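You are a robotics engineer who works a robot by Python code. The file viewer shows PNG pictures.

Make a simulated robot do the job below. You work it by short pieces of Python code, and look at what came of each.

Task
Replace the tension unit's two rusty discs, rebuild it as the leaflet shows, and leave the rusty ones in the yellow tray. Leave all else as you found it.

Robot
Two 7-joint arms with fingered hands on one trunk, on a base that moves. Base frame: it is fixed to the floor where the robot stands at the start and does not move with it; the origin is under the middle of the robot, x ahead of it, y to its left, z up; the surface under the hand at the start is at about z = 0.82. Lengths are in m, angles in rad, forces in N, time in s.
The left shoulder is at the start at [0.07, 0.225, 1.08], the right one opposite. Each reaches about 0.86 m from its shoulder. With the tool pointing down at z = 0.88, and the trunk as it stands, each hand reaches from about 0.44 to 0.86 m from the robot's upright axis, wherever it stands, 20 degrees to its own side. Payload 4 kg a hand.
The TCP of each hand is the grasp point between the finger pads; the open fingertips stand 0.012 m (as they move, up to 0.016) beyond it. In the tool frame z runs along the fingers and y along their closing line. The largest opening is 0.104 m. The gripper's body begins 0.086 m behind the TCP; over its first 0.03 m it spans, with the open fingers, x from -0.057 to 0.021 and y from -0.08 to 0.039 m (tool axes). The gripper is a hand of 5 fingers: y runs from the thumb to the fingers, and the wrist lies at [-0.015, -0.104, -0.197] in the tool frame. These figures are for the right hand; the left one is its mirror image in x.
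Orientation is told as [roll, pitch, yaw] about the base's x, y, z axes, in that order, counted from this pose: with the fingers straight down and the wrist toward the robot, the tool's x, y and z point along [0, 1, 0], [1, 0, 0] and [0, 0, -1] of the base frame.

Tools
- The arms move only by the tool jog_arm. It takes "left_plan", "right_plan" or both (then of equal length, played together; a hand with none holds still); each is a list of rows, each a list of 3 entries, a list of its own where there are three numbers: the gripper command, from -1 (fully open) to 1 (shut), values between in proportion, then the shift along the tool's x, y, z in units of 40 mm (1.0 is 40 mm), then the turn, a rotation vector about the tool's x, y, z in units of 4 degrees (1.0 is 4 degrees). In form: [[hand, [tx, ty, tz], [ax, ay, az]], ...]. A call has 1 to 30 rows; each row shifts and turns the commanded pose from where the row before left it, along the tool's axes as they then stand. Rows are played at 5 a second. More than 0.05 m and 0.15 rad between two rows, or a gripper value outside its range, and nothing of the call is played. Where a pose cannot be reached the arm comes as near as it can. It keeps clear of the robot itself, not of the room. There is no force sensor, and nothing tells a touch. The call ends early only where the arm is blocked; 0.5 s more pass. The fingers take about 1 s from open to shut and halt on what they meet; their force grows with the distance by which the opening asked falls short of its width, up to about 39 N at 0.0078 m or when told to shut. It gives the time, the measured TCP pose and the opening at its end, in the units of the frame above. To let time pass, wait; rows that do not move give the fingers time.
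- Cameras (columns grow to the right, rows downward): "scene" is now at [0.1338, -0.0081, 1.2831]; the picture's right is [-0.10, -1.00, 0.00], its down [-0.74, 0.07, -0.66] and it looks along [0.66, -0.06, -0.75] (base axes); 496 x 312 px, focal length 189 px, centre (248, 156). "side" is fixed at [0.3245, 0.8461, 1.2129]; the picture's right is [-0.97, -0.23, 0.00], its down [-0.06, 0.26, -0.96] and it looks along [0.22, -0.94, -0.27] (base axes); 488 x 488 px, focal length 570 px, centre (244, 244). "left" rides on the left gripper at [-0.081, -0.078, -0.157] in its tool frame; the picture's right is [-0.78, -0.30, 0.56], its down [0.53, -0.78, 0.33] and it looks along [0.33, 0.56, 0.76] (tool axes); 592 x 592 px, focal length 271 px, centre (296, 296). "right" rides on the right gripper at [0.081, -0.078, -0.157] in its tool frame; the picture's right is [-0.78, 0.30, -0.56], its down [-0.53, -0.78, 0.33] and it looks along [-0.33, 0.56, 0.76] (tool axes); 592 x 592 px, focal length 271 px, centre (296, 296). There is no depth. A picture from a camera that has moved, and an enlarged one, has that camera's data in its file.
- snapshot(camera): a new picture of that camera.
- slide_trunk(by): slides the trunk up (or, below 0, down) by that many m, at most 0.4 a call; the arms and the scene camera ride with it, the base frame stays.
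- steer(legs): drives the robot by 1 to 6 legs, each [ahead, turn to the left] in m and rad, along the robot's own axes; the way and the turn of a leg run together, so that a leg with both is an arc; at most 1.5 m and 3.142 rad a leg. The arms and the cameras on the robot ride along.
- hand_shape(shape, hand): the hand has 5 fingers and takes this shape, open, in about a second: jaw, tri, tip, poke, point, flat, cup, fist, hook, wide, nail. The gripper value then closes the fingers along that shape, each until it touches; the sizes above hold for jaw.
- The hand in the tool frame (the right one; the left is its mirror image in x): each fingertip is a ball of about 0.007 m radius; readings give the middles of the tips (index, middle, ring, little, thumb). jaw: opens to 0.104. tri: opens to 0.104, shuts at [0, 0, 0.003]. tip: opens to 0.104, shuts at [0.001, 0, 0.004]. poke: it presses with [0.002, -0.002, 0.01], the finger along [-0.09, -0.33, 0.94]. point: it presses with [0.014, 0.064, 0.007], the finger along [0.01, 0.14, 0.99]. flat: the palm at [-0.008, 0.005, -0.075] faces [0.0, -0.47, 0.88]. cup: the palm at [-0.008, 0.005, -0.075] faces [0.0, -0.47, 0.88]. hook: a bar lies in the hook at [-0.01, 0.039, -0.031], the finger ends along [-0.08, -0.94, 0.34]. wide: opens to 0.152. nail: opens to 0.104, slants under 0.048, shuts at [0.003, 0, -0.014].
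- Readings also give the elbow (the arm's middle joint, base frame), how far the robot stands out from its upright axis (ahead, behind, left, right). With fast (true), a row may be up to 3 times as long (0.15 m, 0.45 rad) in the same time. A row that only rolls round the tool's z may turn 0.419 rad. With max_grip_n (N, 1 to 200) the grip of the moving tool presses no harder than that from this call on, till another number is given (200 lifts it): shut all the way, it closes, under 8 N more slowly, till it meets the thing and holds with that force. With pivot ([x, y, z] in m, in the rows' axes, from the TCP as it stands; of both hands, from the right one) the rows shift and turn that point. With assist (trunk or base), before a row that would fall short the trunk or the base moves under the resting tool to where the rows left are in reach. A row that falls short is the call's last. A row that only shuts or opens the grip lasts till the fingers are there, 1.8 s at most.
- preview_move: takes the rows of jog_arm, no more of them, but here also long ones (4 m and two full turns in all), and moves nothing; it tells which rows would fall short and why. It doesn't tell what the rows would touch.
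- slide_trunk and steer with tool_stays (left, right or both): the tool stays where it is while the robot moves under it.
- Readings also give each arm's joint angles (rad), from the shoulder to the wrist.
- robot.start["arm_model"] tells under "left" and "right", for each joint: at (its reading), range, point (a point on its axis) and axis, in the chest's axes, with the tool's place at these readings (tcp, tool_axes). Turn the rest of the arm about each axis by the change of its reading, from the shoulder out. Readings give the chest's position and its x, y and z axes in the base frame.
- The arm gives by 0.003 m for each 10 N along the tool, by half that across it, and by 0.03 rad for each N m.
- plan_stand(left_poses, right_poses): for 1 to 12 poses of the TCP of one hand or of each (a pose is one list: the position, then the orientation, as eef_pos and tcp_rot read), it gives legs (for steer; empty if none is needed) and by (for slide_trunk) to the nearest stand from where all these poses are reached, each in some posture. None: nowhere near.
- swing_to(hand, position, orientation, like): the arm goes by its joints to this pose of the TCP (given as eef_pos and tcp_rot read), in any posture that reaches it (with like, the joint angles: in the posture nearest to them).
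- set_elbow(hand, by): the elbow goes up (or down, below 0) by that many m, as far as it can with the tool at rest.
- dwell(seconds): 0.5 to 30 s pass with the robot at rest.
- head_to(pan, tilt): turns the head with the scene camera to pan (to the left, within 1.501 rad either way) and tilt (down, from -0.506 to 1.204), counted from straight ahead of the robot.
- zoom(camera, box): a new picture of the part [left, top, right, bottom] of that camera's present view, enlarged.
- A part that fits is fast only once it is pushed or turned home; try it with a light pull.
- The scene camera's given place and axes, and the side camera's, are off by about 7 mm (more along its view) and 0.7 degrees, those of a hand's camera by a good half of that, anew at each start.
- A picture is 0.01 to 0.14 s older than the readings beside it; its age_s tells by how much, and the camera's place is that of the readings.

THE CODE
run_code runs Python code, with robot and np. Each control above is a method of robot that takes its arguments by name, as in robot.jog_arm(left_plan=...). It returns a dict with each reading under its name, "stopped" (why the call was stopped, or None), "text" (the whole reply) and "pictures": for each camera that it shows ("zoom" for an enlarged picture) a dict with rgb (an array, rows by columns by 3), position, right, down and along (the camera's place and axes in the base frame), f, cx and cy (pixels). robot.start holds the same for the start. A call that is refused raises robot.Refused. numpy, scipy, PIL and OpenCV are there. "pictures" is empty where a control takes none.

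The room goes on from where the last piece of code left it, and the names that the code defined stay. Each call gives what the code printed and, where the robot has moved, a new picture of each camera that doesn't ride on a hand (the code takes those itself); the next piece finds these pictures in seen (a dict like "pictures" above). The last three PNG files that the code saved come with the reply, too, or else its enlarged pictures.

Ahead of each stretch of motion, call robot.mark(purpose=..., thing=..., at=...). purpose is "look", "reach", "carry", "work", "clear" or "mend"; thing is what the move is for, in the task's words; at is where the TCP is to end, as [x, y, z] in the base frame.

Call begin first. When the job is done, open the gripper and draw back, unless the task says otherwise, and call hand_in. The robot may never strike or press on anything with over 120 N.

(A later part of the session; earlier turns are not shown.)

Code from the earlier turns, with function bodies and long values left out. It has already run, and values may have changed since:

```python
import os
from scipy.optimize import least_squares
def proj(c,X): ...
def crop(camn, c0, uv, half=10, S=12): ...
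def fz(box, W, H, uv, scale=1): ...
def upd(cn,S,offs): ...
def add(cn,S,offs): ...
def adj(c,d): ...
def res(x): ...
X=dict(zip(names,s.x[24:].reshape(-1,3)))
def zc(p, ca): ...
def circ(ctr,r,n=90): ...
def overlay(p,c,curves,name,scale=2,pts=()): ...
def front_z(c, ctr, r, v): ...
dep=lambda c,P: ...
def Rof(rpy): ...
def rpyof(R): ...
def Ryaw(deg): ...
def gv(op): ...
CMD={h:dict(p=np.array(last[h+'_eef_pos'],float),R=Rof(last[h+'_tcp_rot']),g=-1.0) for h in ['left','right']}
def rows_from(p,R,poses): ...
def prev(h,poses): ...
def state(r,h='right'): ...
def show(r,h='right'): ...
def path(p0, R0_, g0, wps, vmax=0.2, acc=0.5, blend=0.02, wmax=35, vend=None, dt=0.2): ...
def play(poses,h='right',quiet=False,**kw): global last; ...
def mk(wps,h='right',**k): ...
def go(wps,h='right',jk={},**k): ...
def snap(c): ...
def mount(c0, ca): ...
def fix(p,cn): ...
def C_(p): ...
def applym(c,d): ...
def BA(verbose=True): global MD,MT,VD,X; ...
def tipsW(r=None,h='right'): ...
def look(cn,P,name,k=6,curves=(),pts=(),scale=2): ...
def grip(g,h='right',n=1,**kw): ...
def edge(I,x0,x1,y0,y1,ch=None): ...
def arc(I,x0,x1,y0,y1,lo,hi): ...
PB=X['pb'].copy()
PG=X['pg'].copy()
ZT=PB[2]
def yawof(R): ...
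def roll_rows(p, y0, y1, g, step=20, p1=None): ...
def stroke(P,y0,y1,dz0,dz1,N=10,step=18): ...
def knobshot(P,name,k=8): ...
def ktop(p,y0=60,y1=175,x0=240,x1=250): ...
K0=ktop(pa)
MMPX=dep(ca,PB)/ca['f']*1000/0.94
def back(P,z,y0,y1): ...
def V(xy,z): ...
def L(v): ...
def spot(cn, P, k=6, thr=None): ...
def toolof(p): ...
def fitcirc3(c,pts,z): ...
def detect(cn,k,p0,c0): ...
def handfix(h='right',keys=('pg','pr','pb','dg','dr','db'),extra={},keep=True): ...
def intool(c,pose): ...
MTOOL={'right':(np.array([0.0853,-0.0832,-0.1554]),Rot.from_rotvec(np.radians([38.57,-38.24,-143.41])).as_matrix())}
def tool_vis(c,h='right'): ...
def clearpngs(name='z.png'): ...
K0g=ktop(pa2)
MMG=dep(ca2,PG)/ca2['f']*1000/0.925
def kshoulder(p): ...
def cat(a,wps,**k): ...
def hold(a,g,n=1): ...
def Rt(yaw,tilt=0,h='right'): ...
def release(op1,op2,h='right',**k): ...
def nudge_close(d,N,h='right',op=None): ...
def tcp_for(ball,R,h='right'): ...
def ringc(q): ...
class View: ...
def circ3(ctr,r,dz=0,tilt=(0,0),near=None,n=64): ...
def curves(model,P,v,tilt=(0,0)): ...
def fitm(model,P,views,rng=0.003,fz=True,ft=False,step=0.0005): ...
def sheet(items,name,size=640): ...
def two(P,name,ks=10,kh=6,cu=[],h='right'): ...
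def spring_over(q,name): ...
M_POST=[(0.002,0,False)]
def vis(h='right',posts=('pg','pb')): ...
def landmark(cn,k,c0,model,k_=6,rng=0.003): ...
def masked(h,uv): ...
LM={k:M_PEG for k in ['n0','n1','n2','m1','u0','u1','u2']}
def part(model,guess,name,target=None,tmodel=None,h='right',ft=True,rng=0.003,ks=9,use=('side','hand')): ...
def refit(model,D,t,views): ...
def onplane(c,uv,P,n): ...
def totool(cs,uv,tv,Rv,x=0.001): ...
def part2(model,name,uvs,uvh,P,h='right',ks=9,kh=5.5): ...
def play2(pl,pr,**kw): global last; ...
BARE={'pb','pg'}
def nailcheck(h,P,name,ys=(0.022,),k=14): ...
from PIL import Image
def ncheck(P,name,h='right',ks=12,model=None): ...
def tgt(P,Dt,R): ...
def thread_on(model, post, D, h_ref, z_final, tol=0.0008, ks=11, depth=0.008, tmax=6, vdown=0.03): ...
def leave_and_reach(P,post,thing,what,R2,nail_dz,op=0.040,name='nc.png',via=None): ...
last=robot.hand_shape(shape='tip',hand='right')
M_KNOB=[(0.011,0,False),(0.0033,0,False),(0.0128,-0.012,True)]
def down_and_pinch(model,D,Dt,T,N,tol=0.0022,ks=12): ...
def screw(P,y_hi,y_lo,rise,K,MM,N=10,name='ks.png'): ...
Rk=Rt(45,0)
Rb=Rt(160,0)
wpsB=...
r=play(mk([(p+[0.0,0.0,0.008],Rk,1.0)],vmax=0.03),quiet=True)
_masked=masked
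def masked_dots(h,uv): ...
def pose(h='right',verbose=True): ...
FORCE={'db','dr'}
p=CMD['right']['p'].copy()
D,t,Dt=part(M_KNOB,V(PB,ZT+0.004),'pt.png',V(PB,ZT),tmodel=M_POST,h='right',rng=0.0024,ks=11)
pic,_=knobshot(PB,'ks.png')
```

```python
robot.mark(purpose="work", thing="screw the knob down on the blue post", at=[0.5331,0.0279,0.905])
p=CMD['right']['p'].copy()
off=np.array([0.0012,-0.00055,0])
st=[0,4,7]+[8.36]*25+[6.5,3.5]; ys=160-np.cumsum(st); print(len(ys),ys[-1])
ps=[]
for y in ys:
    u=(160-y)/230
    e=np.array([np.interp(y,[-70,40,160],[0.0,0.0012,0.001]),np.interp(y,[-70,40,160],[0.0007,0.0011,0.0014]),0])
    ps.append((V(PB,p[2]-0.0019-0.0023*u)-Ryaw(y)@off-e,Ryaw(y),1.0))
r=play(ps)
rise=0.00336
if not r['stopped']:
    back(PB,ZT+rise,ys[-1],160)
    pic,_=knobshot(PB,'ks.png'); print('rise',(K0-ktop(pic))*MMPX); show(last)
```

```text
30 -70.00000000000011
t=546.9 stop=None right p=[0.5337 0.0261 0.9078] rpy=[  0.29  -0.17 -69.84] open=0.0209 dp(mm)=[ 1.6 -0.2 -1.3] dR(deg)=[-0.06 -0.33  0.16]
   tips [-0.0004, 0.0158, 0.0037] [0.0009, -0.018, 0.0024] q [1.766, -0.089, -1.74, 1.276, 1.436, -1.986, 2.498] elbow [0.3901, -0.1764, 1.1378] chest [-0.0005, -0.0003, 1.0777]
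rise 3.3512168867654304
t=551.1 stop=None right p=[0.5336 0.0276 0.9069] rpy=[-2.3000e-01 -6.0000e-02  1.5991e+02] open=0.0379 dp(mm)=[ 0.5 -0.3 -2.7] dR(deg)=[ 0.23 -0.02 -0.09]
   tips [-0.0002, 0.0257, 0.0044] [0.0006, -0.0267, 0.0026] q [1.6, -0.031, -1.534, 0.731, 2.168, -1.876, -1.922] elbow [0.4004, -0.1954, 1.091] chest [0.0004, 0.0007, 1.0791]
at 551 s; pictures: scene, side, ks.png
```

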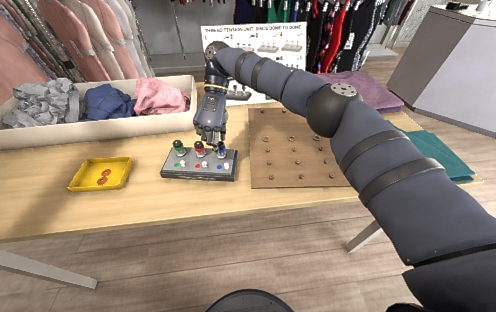

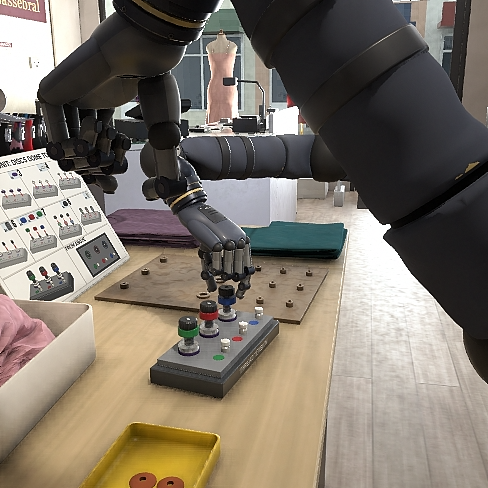

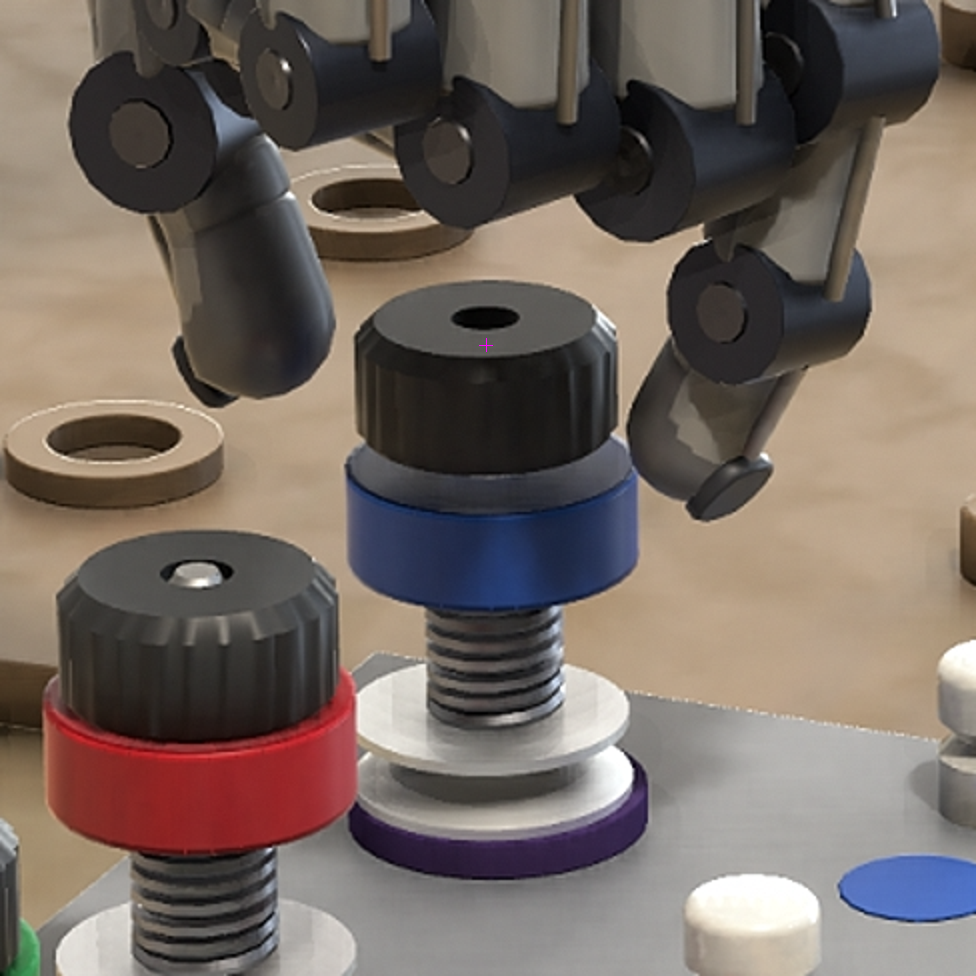

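```python
for i in range(5):
    r=stroke(PB,160,-70,-0.0004,-0.0016,N=10)
    if r['stopped']: break
    nxt=rise-0.00063
    yb=160 if nxt>0.0004 else 145
    back(PB,ZT+nxt+0.0003,-70,yb)
    pic,_=knobshot(PB,'ks.png')
    try: rr=(K0-ktop(pic))*MMPX/1000
    except Exception as e: print(e); break
    print('   rise',round(rr*1000,2),'at yaw',yb)
    ok=abs(rise-rr-0.00063)<0.0002; rise=rr
    if not ok or yb!=160: break
```

```text
t=556.2 stop=None right p=[0.5343 0.0272 0.9072] rpy=[  0.23  -0.29 -69.79] open=0.0193 dp(mm)=[ 1.2 -0.7 -0.8] dR(deg)=[-0.19 -0.31  0.21]
   tips [-0.0001, 0.0151, 0.0042] [-0.001, -0.0169, 0.0025] q [1.78, -0.099, -1.77, 1.267, 1.459, -1.963, 2.496] elbow [0.3899, -0.1721, 1.1413] chest [-0.0007, -0.0011, 1.0773]
   rise 2.76 at yaw 160
t=565.4 stop=None right p=[0.5331 0.0261 0.9061] rpy=[  0.52  -0.11 -69.67] open=0.0179 dp(mm)=[ 0.  -1.8 -1.6] dR(deg)=[ 0.07 -0.52  0.33]
   tips [0.0001, 0.0148, 0.004] [-0.0007, -0.0176, 0.0036] q [1.784, -0.093, -1.775, 1.279, 1.463, -1.953, 2.503] elbow [0.3875, -0.1792, 1.145] chest [-0.0012, -0.0006, 1.0793]
   rise 2.1 at yaw 160
t=574.7 stop=None right p=[0.5331 0.0269 0.9051] rpy=[  0.52  -0.17 -69.79] open=0.0213 dp(mm)=[ 0. -1. -2.] dR(deg)=[ 0.02 -0.54  0.21]
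   tips [-0.0002, 0.0163, 0.0041] [-0.002, -0.0178, 0.0017] q [1.749, -0.089, -1.733, 1.278, 1.414, -1.986, 2.499] elbow [0.393, -0.1759, 1.1328] chest [-0.0002, 0.0001, 1.0775]
   rise 1.44 at yaw 160
t=583.9 stop=None right p=[0.533  0.0271 0.9046] rpy=[ 2.900e-01  6.000e-02 -6.979e+01] open=0.018 dp(mm)=[-0.1 -0.8 -1.8] dR(deg)=[ 0.15 -0.25  0.21]
   tips [0.0001, 0.0167, 0.0039] [-0.0013, -0.0175, 0.0031] q [1.754, -0.091, -1.752, 1.278, 1.431, -1.969, 2.505] elbow [0.3916, -0.177, 1.1401] chest [-0.0012, -0.0014, 1.0822]
   rise 0.83 at yaw 160
t=593.3 stop=None right p=[0.5337 0.0272 0.9043] rpy=[  0.29  -0.23 -69.67] open=0.0174 dp(mm)=[ 0.6 -0.7 -1.4] dR(deg)=[-0.12 -0.35  0.33]
   tips [-0.0004, 0.0171, 0.0038] [-0.0027, -0.0168, 0.0027] q [1.765, -0.096, -1.759, 1.272, 1.44, -1.967, 2.499] elbow [0.3904, -0.1726, 1.1388] chest [-0.0013, -0.0002, 1.0787]
   rise 0.25 at yaw 145
at 597 s; pictures: scene, side, ks.png
```

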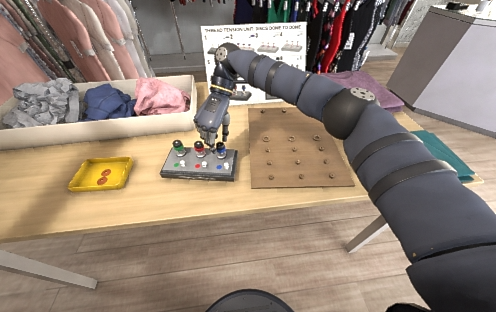

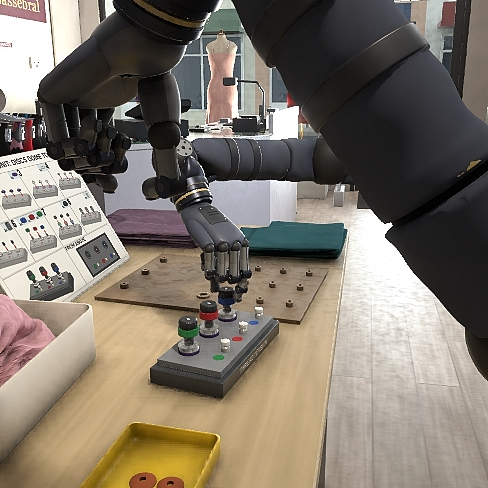

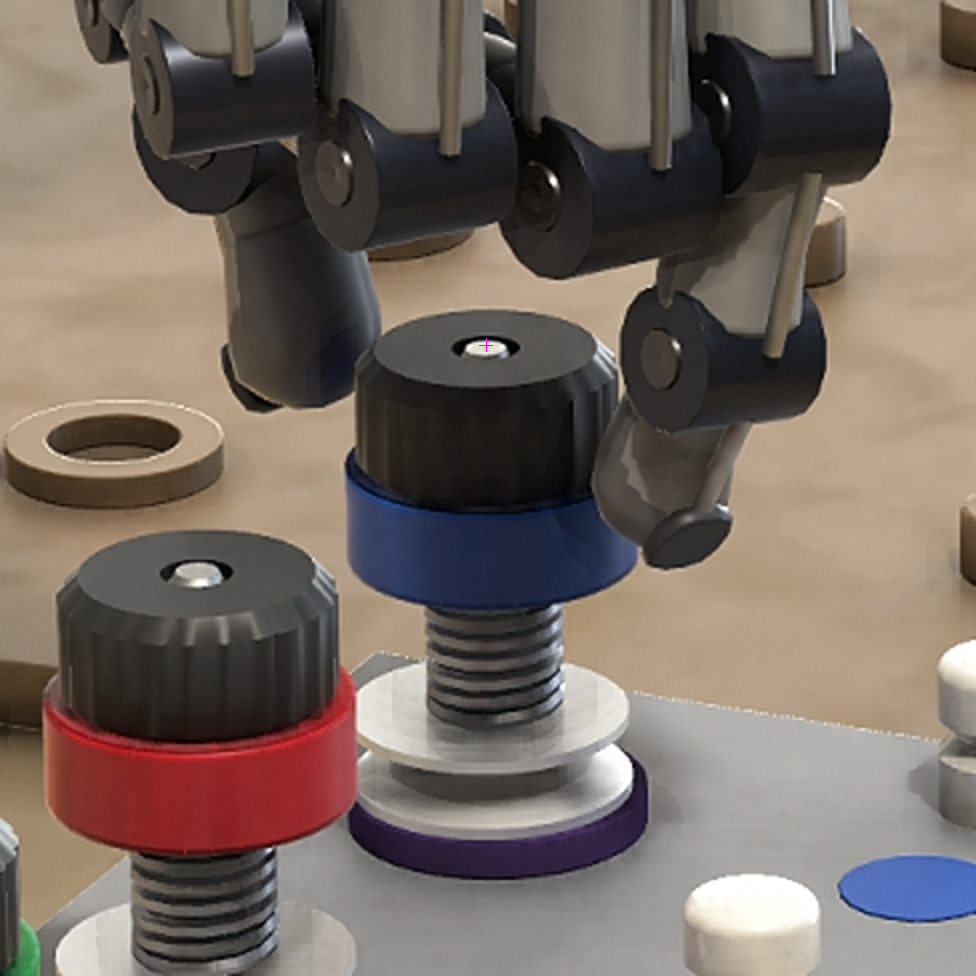

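```python
r=stroke(PB,145,10,-0.0008,-0.0018,N=12,step=12)
pic,_=knobshot(PB,'ks.png')
try: print('rise',(K0-ktop(pic))*MMPX)
except Exception as e: print(e)
print(r['right_fingertips'])
FORCE=set()
D,t,Dt=part(M_KNOB,V(PB,ZT),'pt.png',V(PB,ZT),tmodel=M_POST,h='right',rng=0.0018,ks=11)
```

```text
t=602.0 stop=None right p=[0.535  0.0265 0.9031] rpy=[-0.29  0.   10.37] open=0.0161 dp(mm)=[ 1.9 -1.4 -1.8] dR(deg)=[-0.28 -0.05  0.37]
   tips [0.0003, 0.0132, 0.0039] [-0.0029, -0.0172, 0.002] q [1.845, 0.304, -1.815, 1.815, 1.131, -1.225, 1.464] elbow [0.3782, -0.3023, 1.1625] chest [0.0007, -0.0002, 1.0797]
rise -0.1276565568436585
[[0.0003, 0.0132, 0.0039], [-0.0082, -0.0023, -0.0586], [-0.0251, -0.004, -0.0656], [-0.0362, -0.0049, -0.0697], [-0.0029, -0.0172, 0.002]]
pose {'dg': 0.09, 'dr': 0.15, 'db': 0.14, 'n0': 0.61, 'm1': 0.09, 'u2': 0.86, 'r2': 0.26} vis-cmd [ 1.2  0.  -1. ] read-cmd [ 1.9 -1.4 -1.8]
part [0.533  0.0281 0.9057] tilt [ 0.4 -0.6] score 0.78 in tool [ 0.34 -1.22 -1.73] vs target [-0.04  0.14 -0.58]
at 602 s; pictures: scene, side, ks.png, pt.png
```

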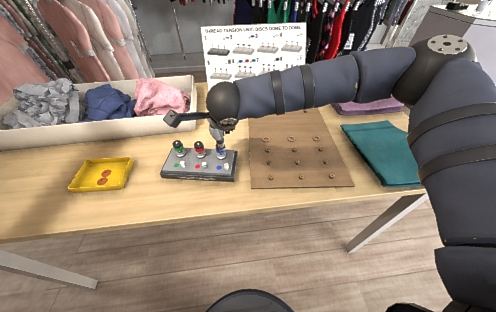

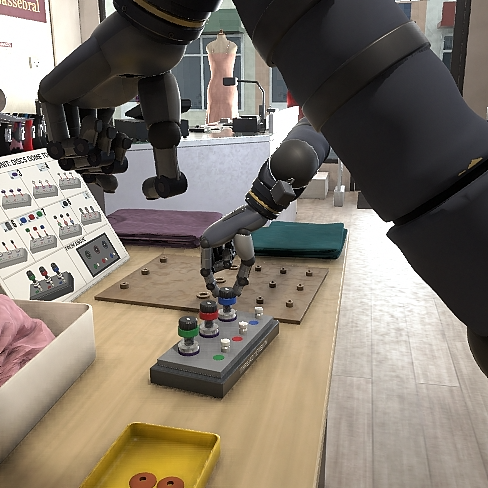

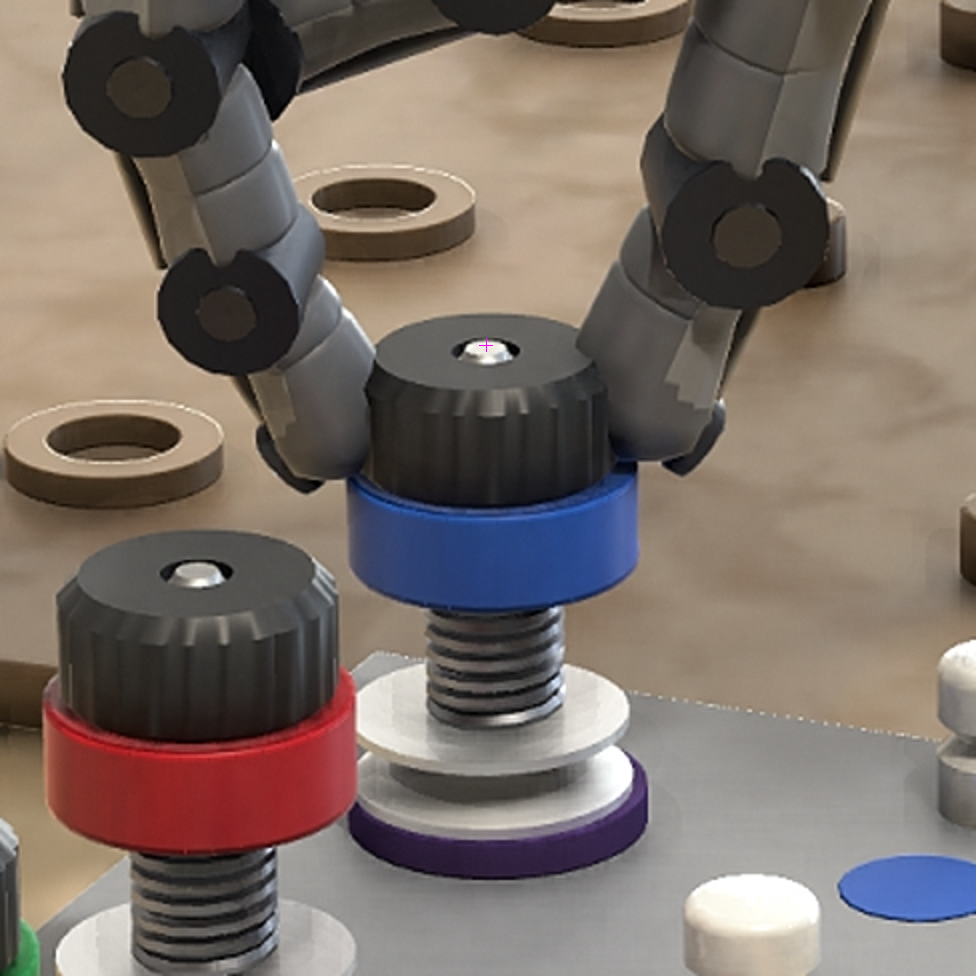

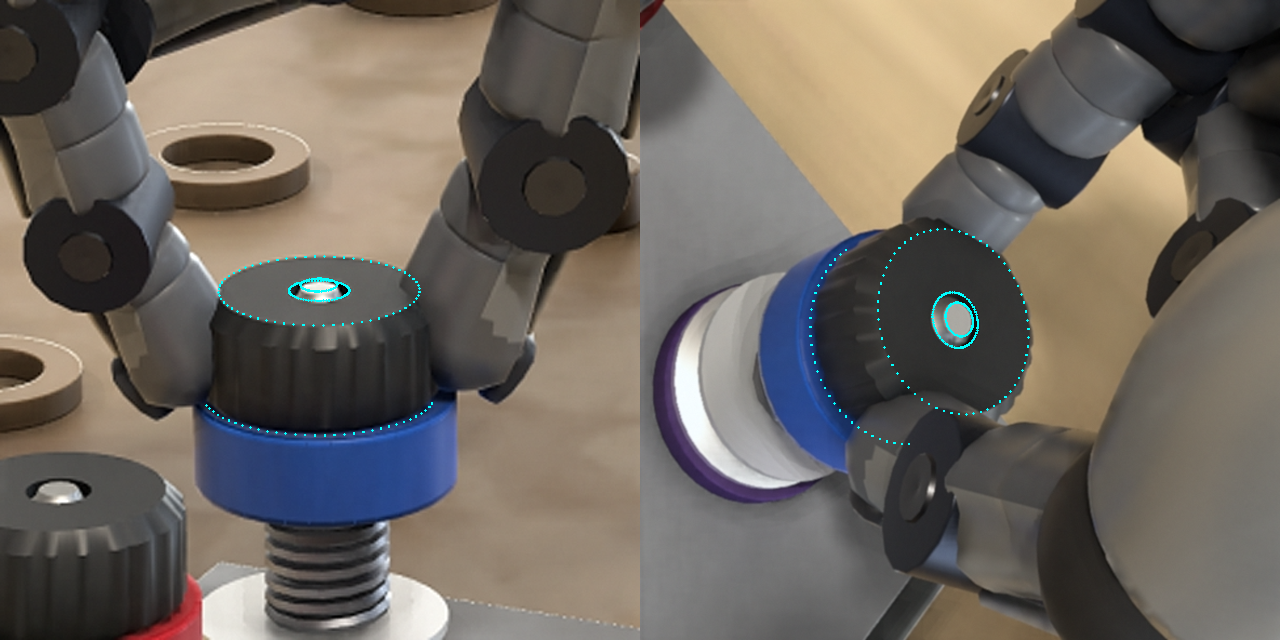

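```python
p=CMD['right']['p'].copy(); R=CMD['right']['R']
r=play([(p+[0,0,0.0015],R,1.0),(p+[0,0,0.003],R,1.0)])
pic,_=knobshot(PB,'ks.png'); print('rise',(K0-ktop(pic))*MMPX, r['right_fingertips'][0],r['right_fingertips'][4])
print(robot.start['right_eef_pos'],robot.start['right_tcp_rot'],robot.start['left_eef_pos'])
```

```text
t=602.6 stop=None right p=[0.5351 0.0265 0.9049] rpy=[-0.29  0.17 10.31] open=0.0157 dp(mm)=[ 2.  -1.4 -3. ] dR(deg)=[-0.31  0.12  0.31]
   tips [0.0012, 0.0139, 0.0041] [-0.002, -0.017, 0.003] q [1.847, 0.304, -1.815, 1.815, 1.136, -1.229, 1.461] elbow [0.3782, -0.3023, 1.1625] chest [0.0011, -0.0001, 1.0796]
rise -0.12586681563288266 [0.0012, 0.0139, 0.0041] [-0.002, -0.017, 0.003]
[0.4973, -0.129, 1.0541] [-0.001, 0.0, 0.001] [0.5173, 0.3365, 1.0808]
at 603 s; pictures: scene, side, ks.png
```

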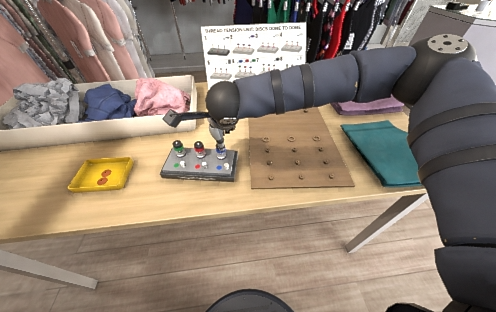

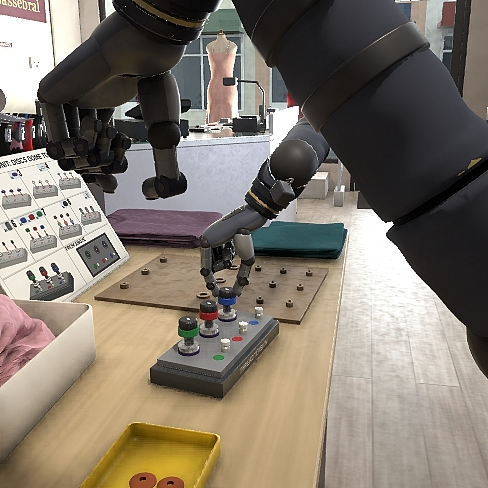

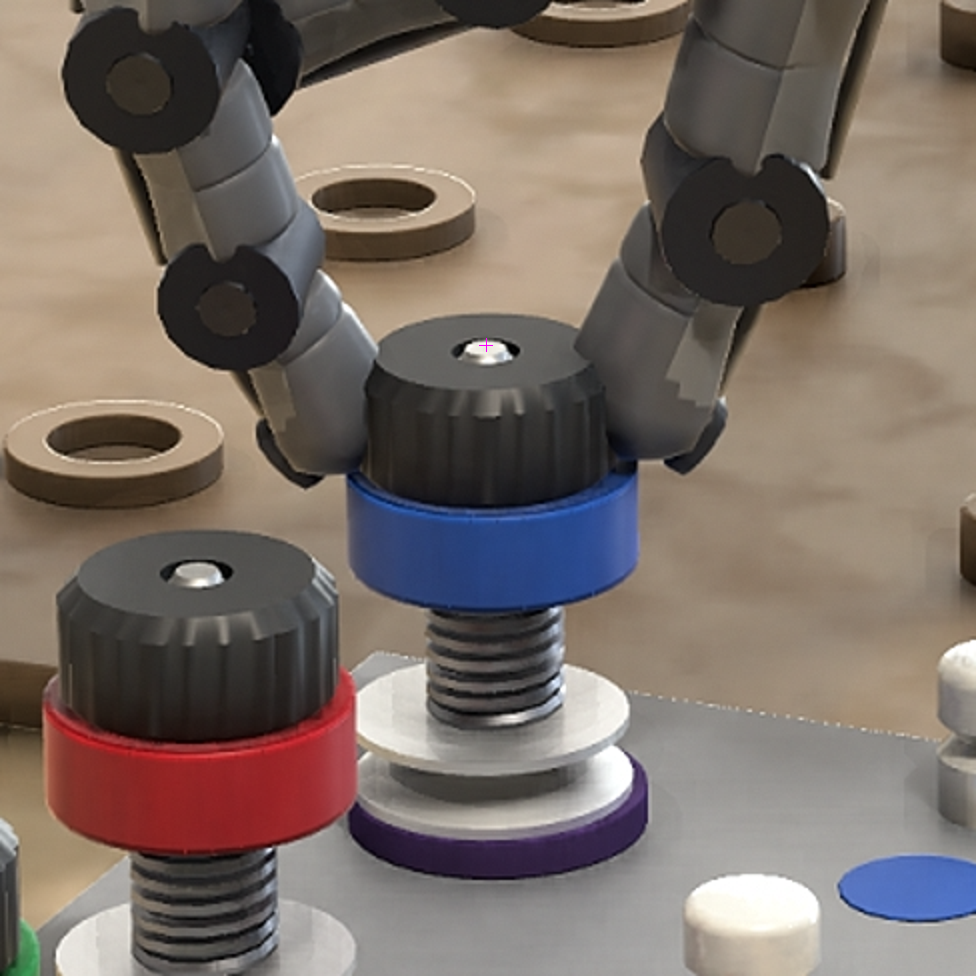

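```python
robot.mark(purpose="clear", thing="rebuilt tension unit", at=[0.50,-0.20,1.05])
p=CMD['right']['p'].copy(); R=CMD['right']['R']
play([(p-[0,0,0.002],R,gv(0.030)),(p-[0,0,0.002],R,gv(0.040))],quiet=True)
pr=mk([(V(p,0.95),R,gv(0.05)),(np.array([0.50,-0.20,1.05]),Rt(0,0),-1.0)],vmax=0.16,acc=0.3)
gl=np.linspace(CMD['left']['g'],-1,len(pr))
pl=[(CMD['left']['p'].copy(),CMD['left']['R'],float(g)) for g in gl]
r=play2(pl,pr)
vs=View('side',np.array([0.535,0.09,0.875]),3.6); overlay(vs.p,vs.c,[],'fin_side.png',scale=2.4)
z=robot.zoom(camera='scene',box=[150,125,250,190]); im=z['pictures']['zoom']['rgb']; Image.fromarray(im).resize((1300,int(1300*im.shape[0]/im.shape[1])),Image.LANCZOS).save('fin_scene.png')
a=Image.fromarray(robot.start['pictures']['scene']['rgb']); b=Image.fromarray(robot.snapshot(camera='scene')['pictures']['scene']['rgb'])
s=Image.new('RGB',(992,1248)); s.paste(a.resize((992,624),Image.LANCZOS),(0,0)); s.paste(b.resize((992,624),Image.LANCZOS),(0,624)); s.save('cmp.png')
```

```text
t=607.0 stop=None left p=[0.4984 0.4474 1.1285] rpy=[  0.17   0.06 -25.15] open=0.0963 dp(mm)=[-1.6 -2.6 -1.5] dR(deg)=[ 0.18 -0.02 -0.15]
   tips [-0.0003, 0.0575, 0.0031] [0.0003, -0.0607, 0.0018] q [1.501, 1.154, -0.592, 1.45, 1.525, -1.84, -0.164] elbow [0.2177, 0.5238, 1.0836] chest [-0.0003, 0.001, 1.079]
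t=607.0 stop=None right p=[ 0.5011 -0.2001  1.0488] rpy=[ 0.17 -0.23  0.57] open=0.0997 dp(mm)=[ 1.1 -0.1 -1.2] dR(deg)=[ 0.17 -0.23  0.57]
   tips [-0.0005, 0.0544, 0.0038] [0.0007, -0.0603, 0.0023] q [2.15, 0.951, -1.7, 2.051, 1.449, -1.419, 1.107] elbow [0.2439, -0.4815, 1.1917] chest [-0.0003, 0.001, 1.079]
at 609 s; pictures: scene, side, fin_side.png, fin_scene.png, cmp.png
```

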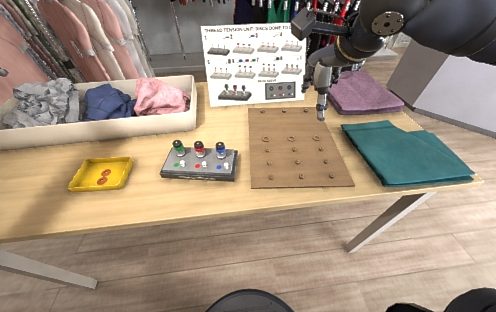

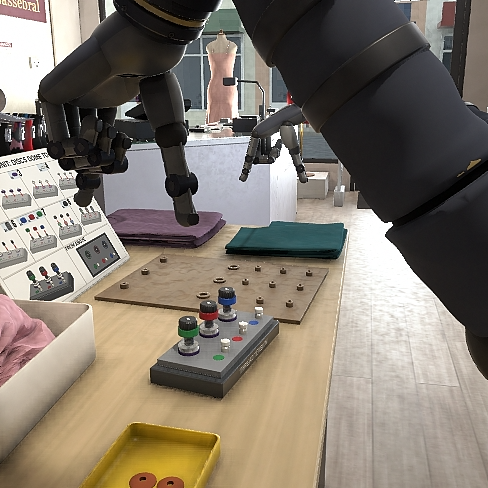

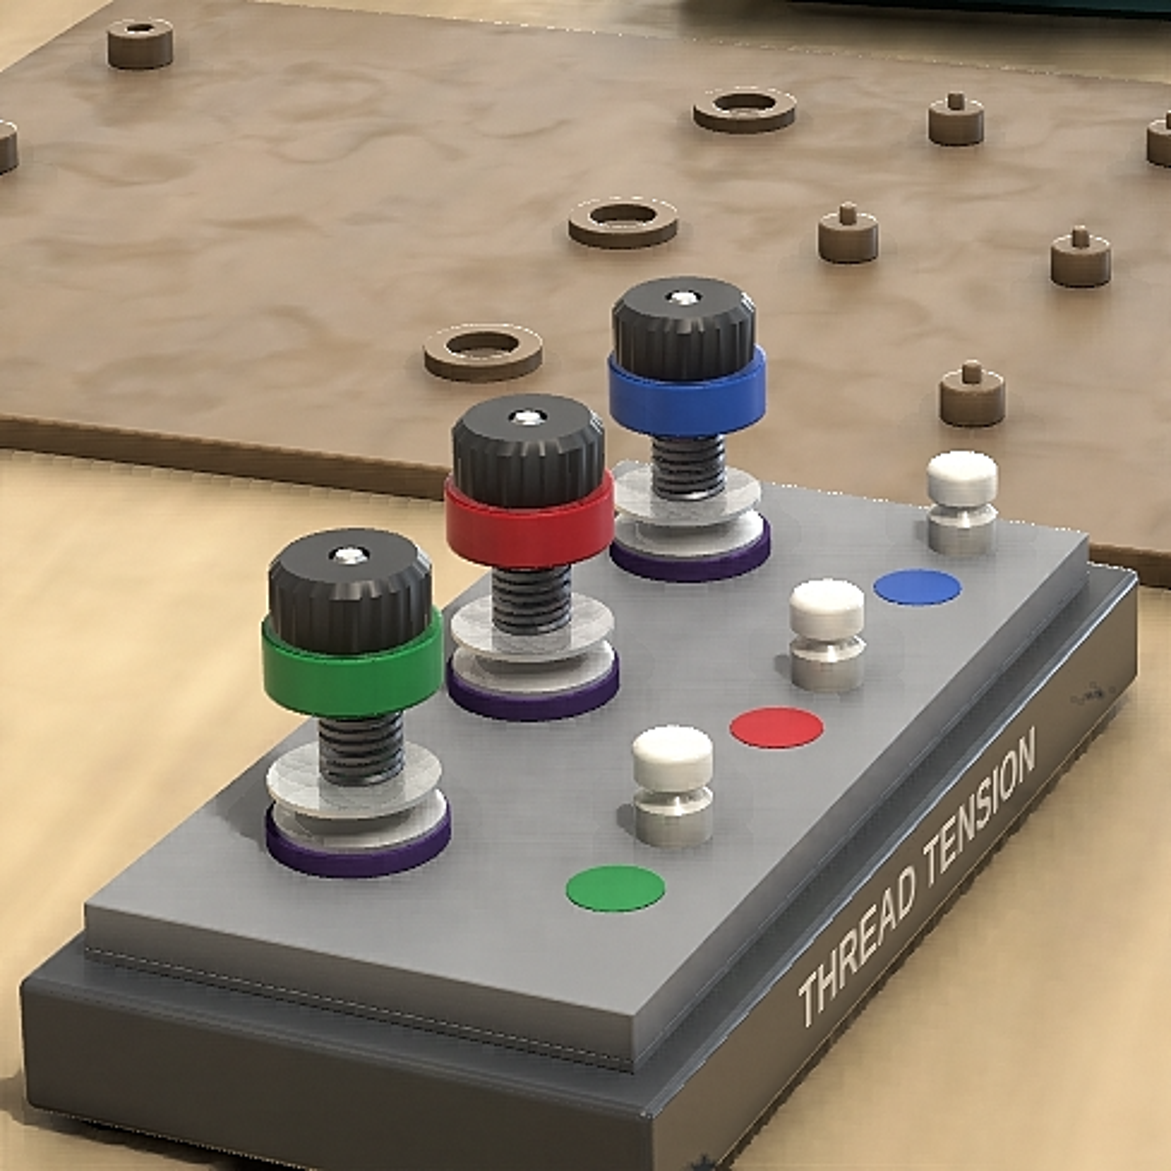

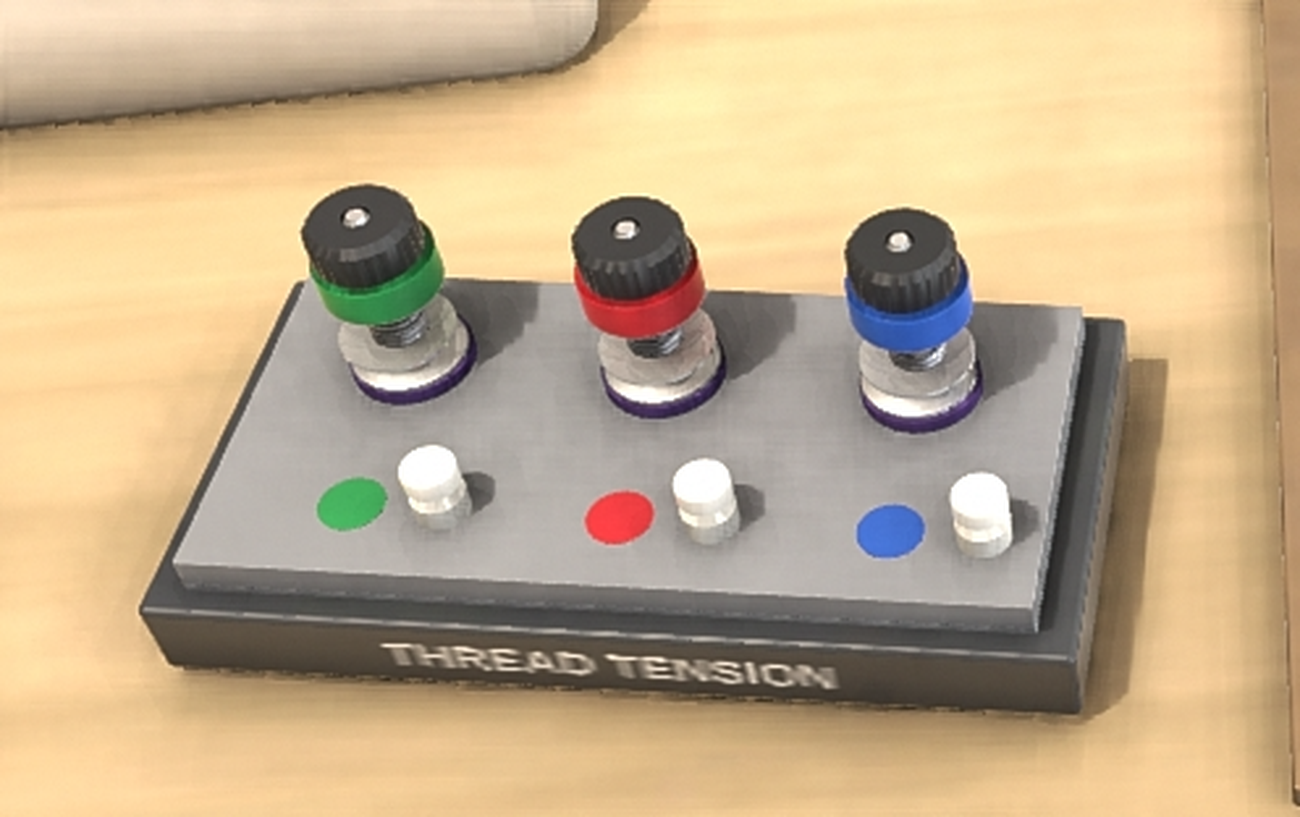

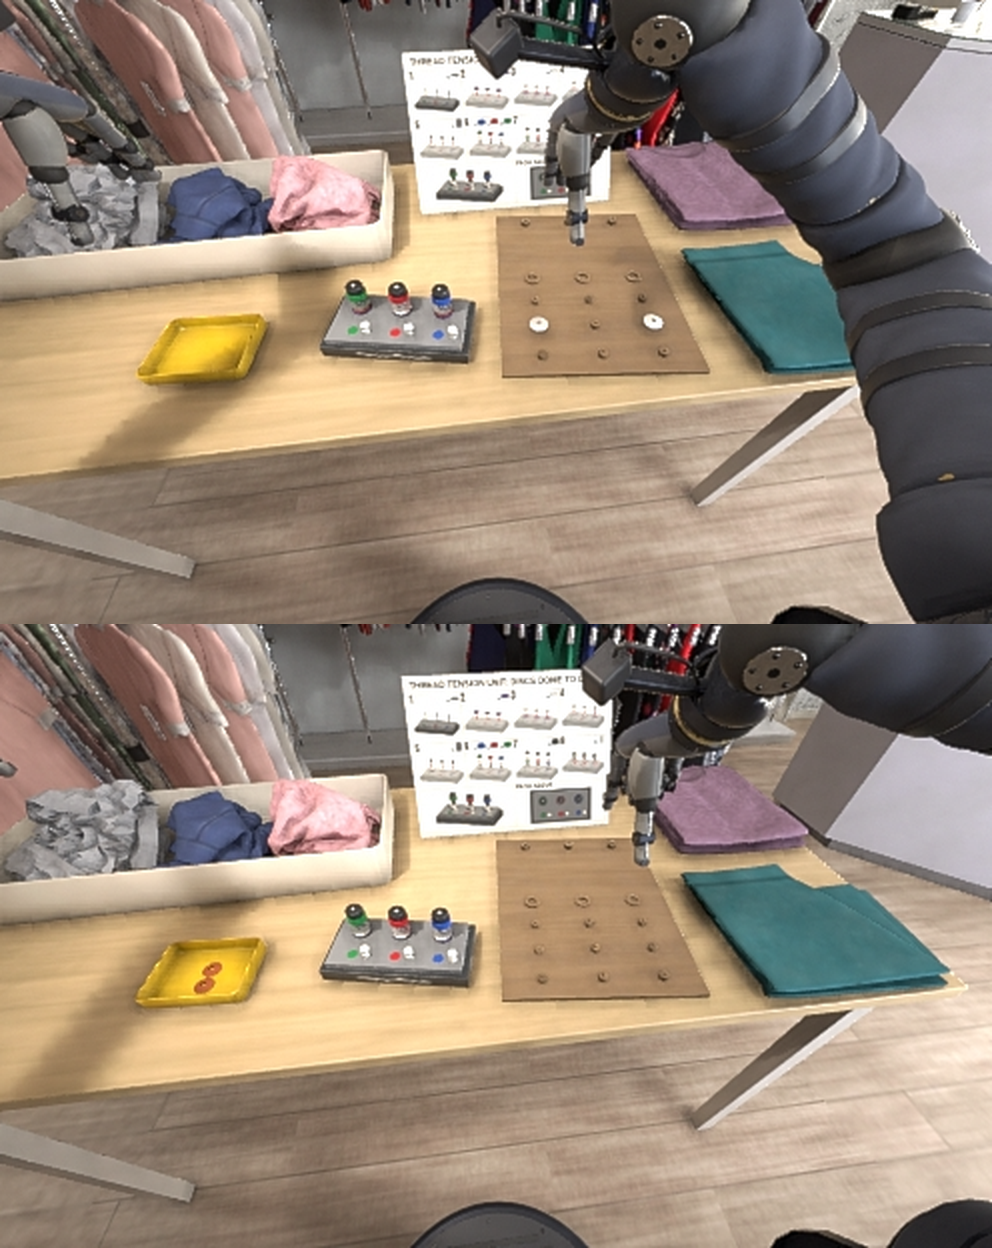

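```python
pic,_=knobshot(PB,'ksb.png'); print('blue',(K0-ktop(pic))*MMPX)
pic,_=knobshot(PG,'ksg.png'); print('green',(K0g-ktop(pic))*MMG)
os.remove('ksb.png'); os.remove('ksg.png')
z=robot.zoom(camera='scene',box=[60,145,145,200]); im=z['pictures']['zoom']['rgb']; Image.fromarray(im).resize((900,int(900*im.shape[0]/im.shape[1])),Image.LANCZOS).save('tray.png')
```

```text
Traceback (most recent call last):
  File "code166", line 1, in <module>
    pic,_=knobshot(PB,'ksb.png'); print('blue',(K0-ktop(pic))*MMPX)
                                                   ~~~~^^^^^
  File "code26", line 6, in ktop
    i=idx[-1]; hi=g[i-2,0]; lo=g[i+4,0]
      ~~~^^^^
IndexError: list index out of range
at 611 s; pictures: ksb.png
```

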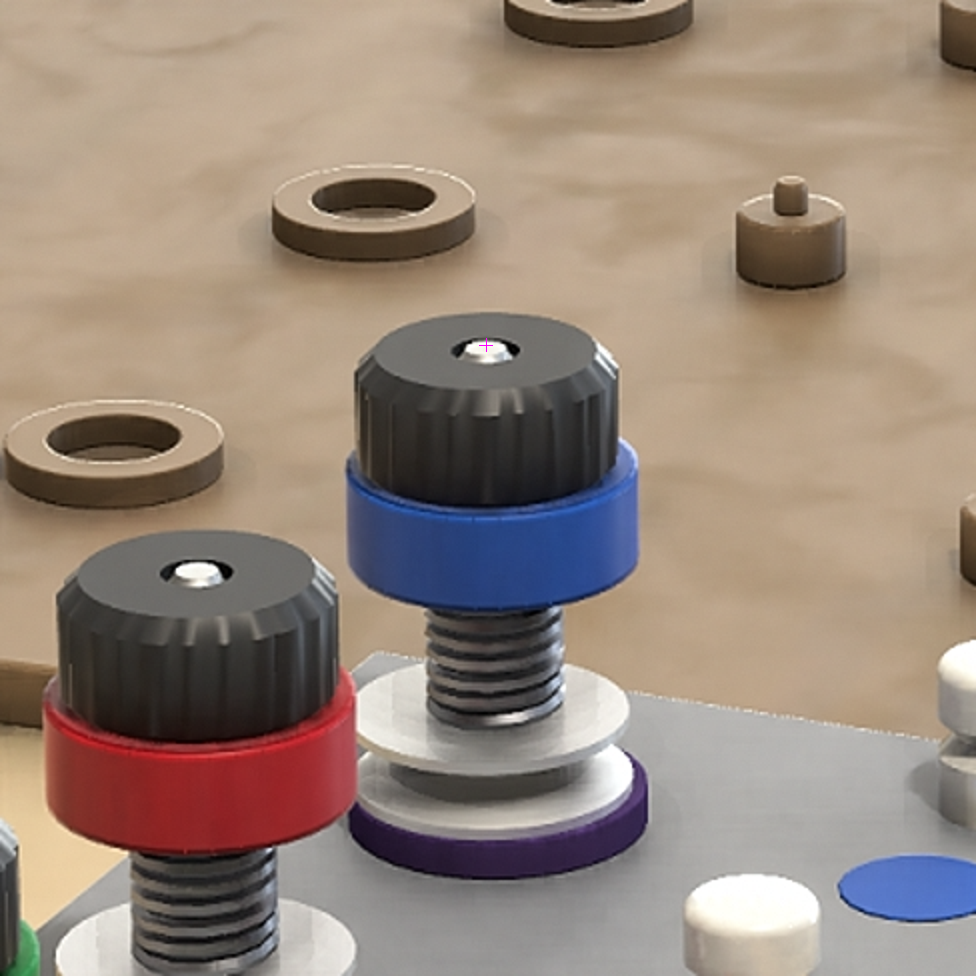

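```python
def ktop2(p,ya,yb):
    g=np.asarray(p['rgb']).astype(float)[ya:yb,240:250].mean(1)[:,0]
    hi=g[:2].mean(); lo=g[-2:].mean(); return ya+((g-lo)/(hi-lo)).clip(0,1).sum()
pic,_=knobshot(PB,'ksb.png'); print('blue',(K0-ktop2(pic,152,162))*MMPX)
pic,_=knobshot(PG,'ksg.png'); print('green',(K0g-ktop2(pic,137,147))*MMG)
os.remove('ksb.png'); os.remove('ksg.png')
z=robot.zoom(camera='scene',box=[60,145,145,200]); im=z['pictures']['zoom']['rgb']; Image.fromarray(im).resize((900,int(900*im.shape[0]/im.shape[1])),Image.LANCZOS).save('tray.png')
```

```text
blue -0.04560982961411632
green -0.05376614361919361
at 614 s; pictures: tray.png
```

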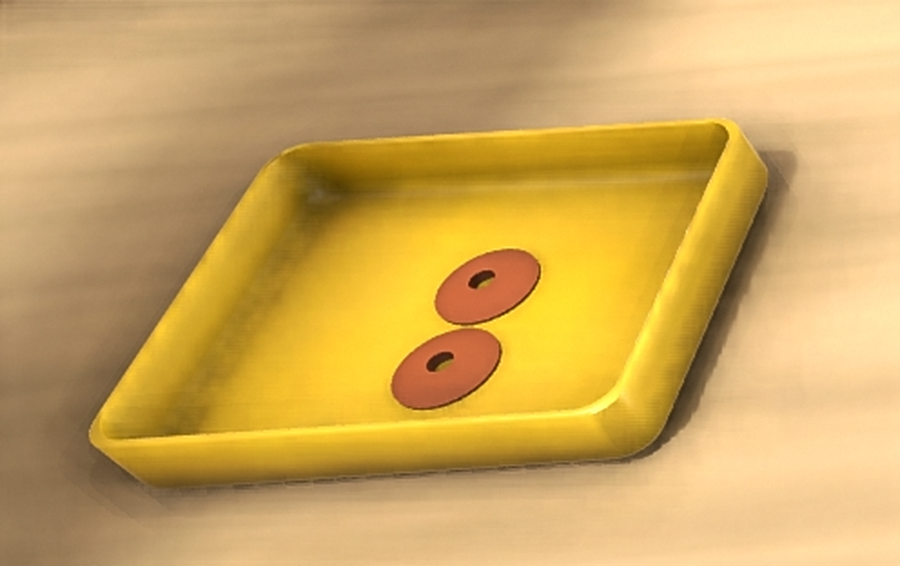

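Request:
hand_in()

```text
Handed in.
```

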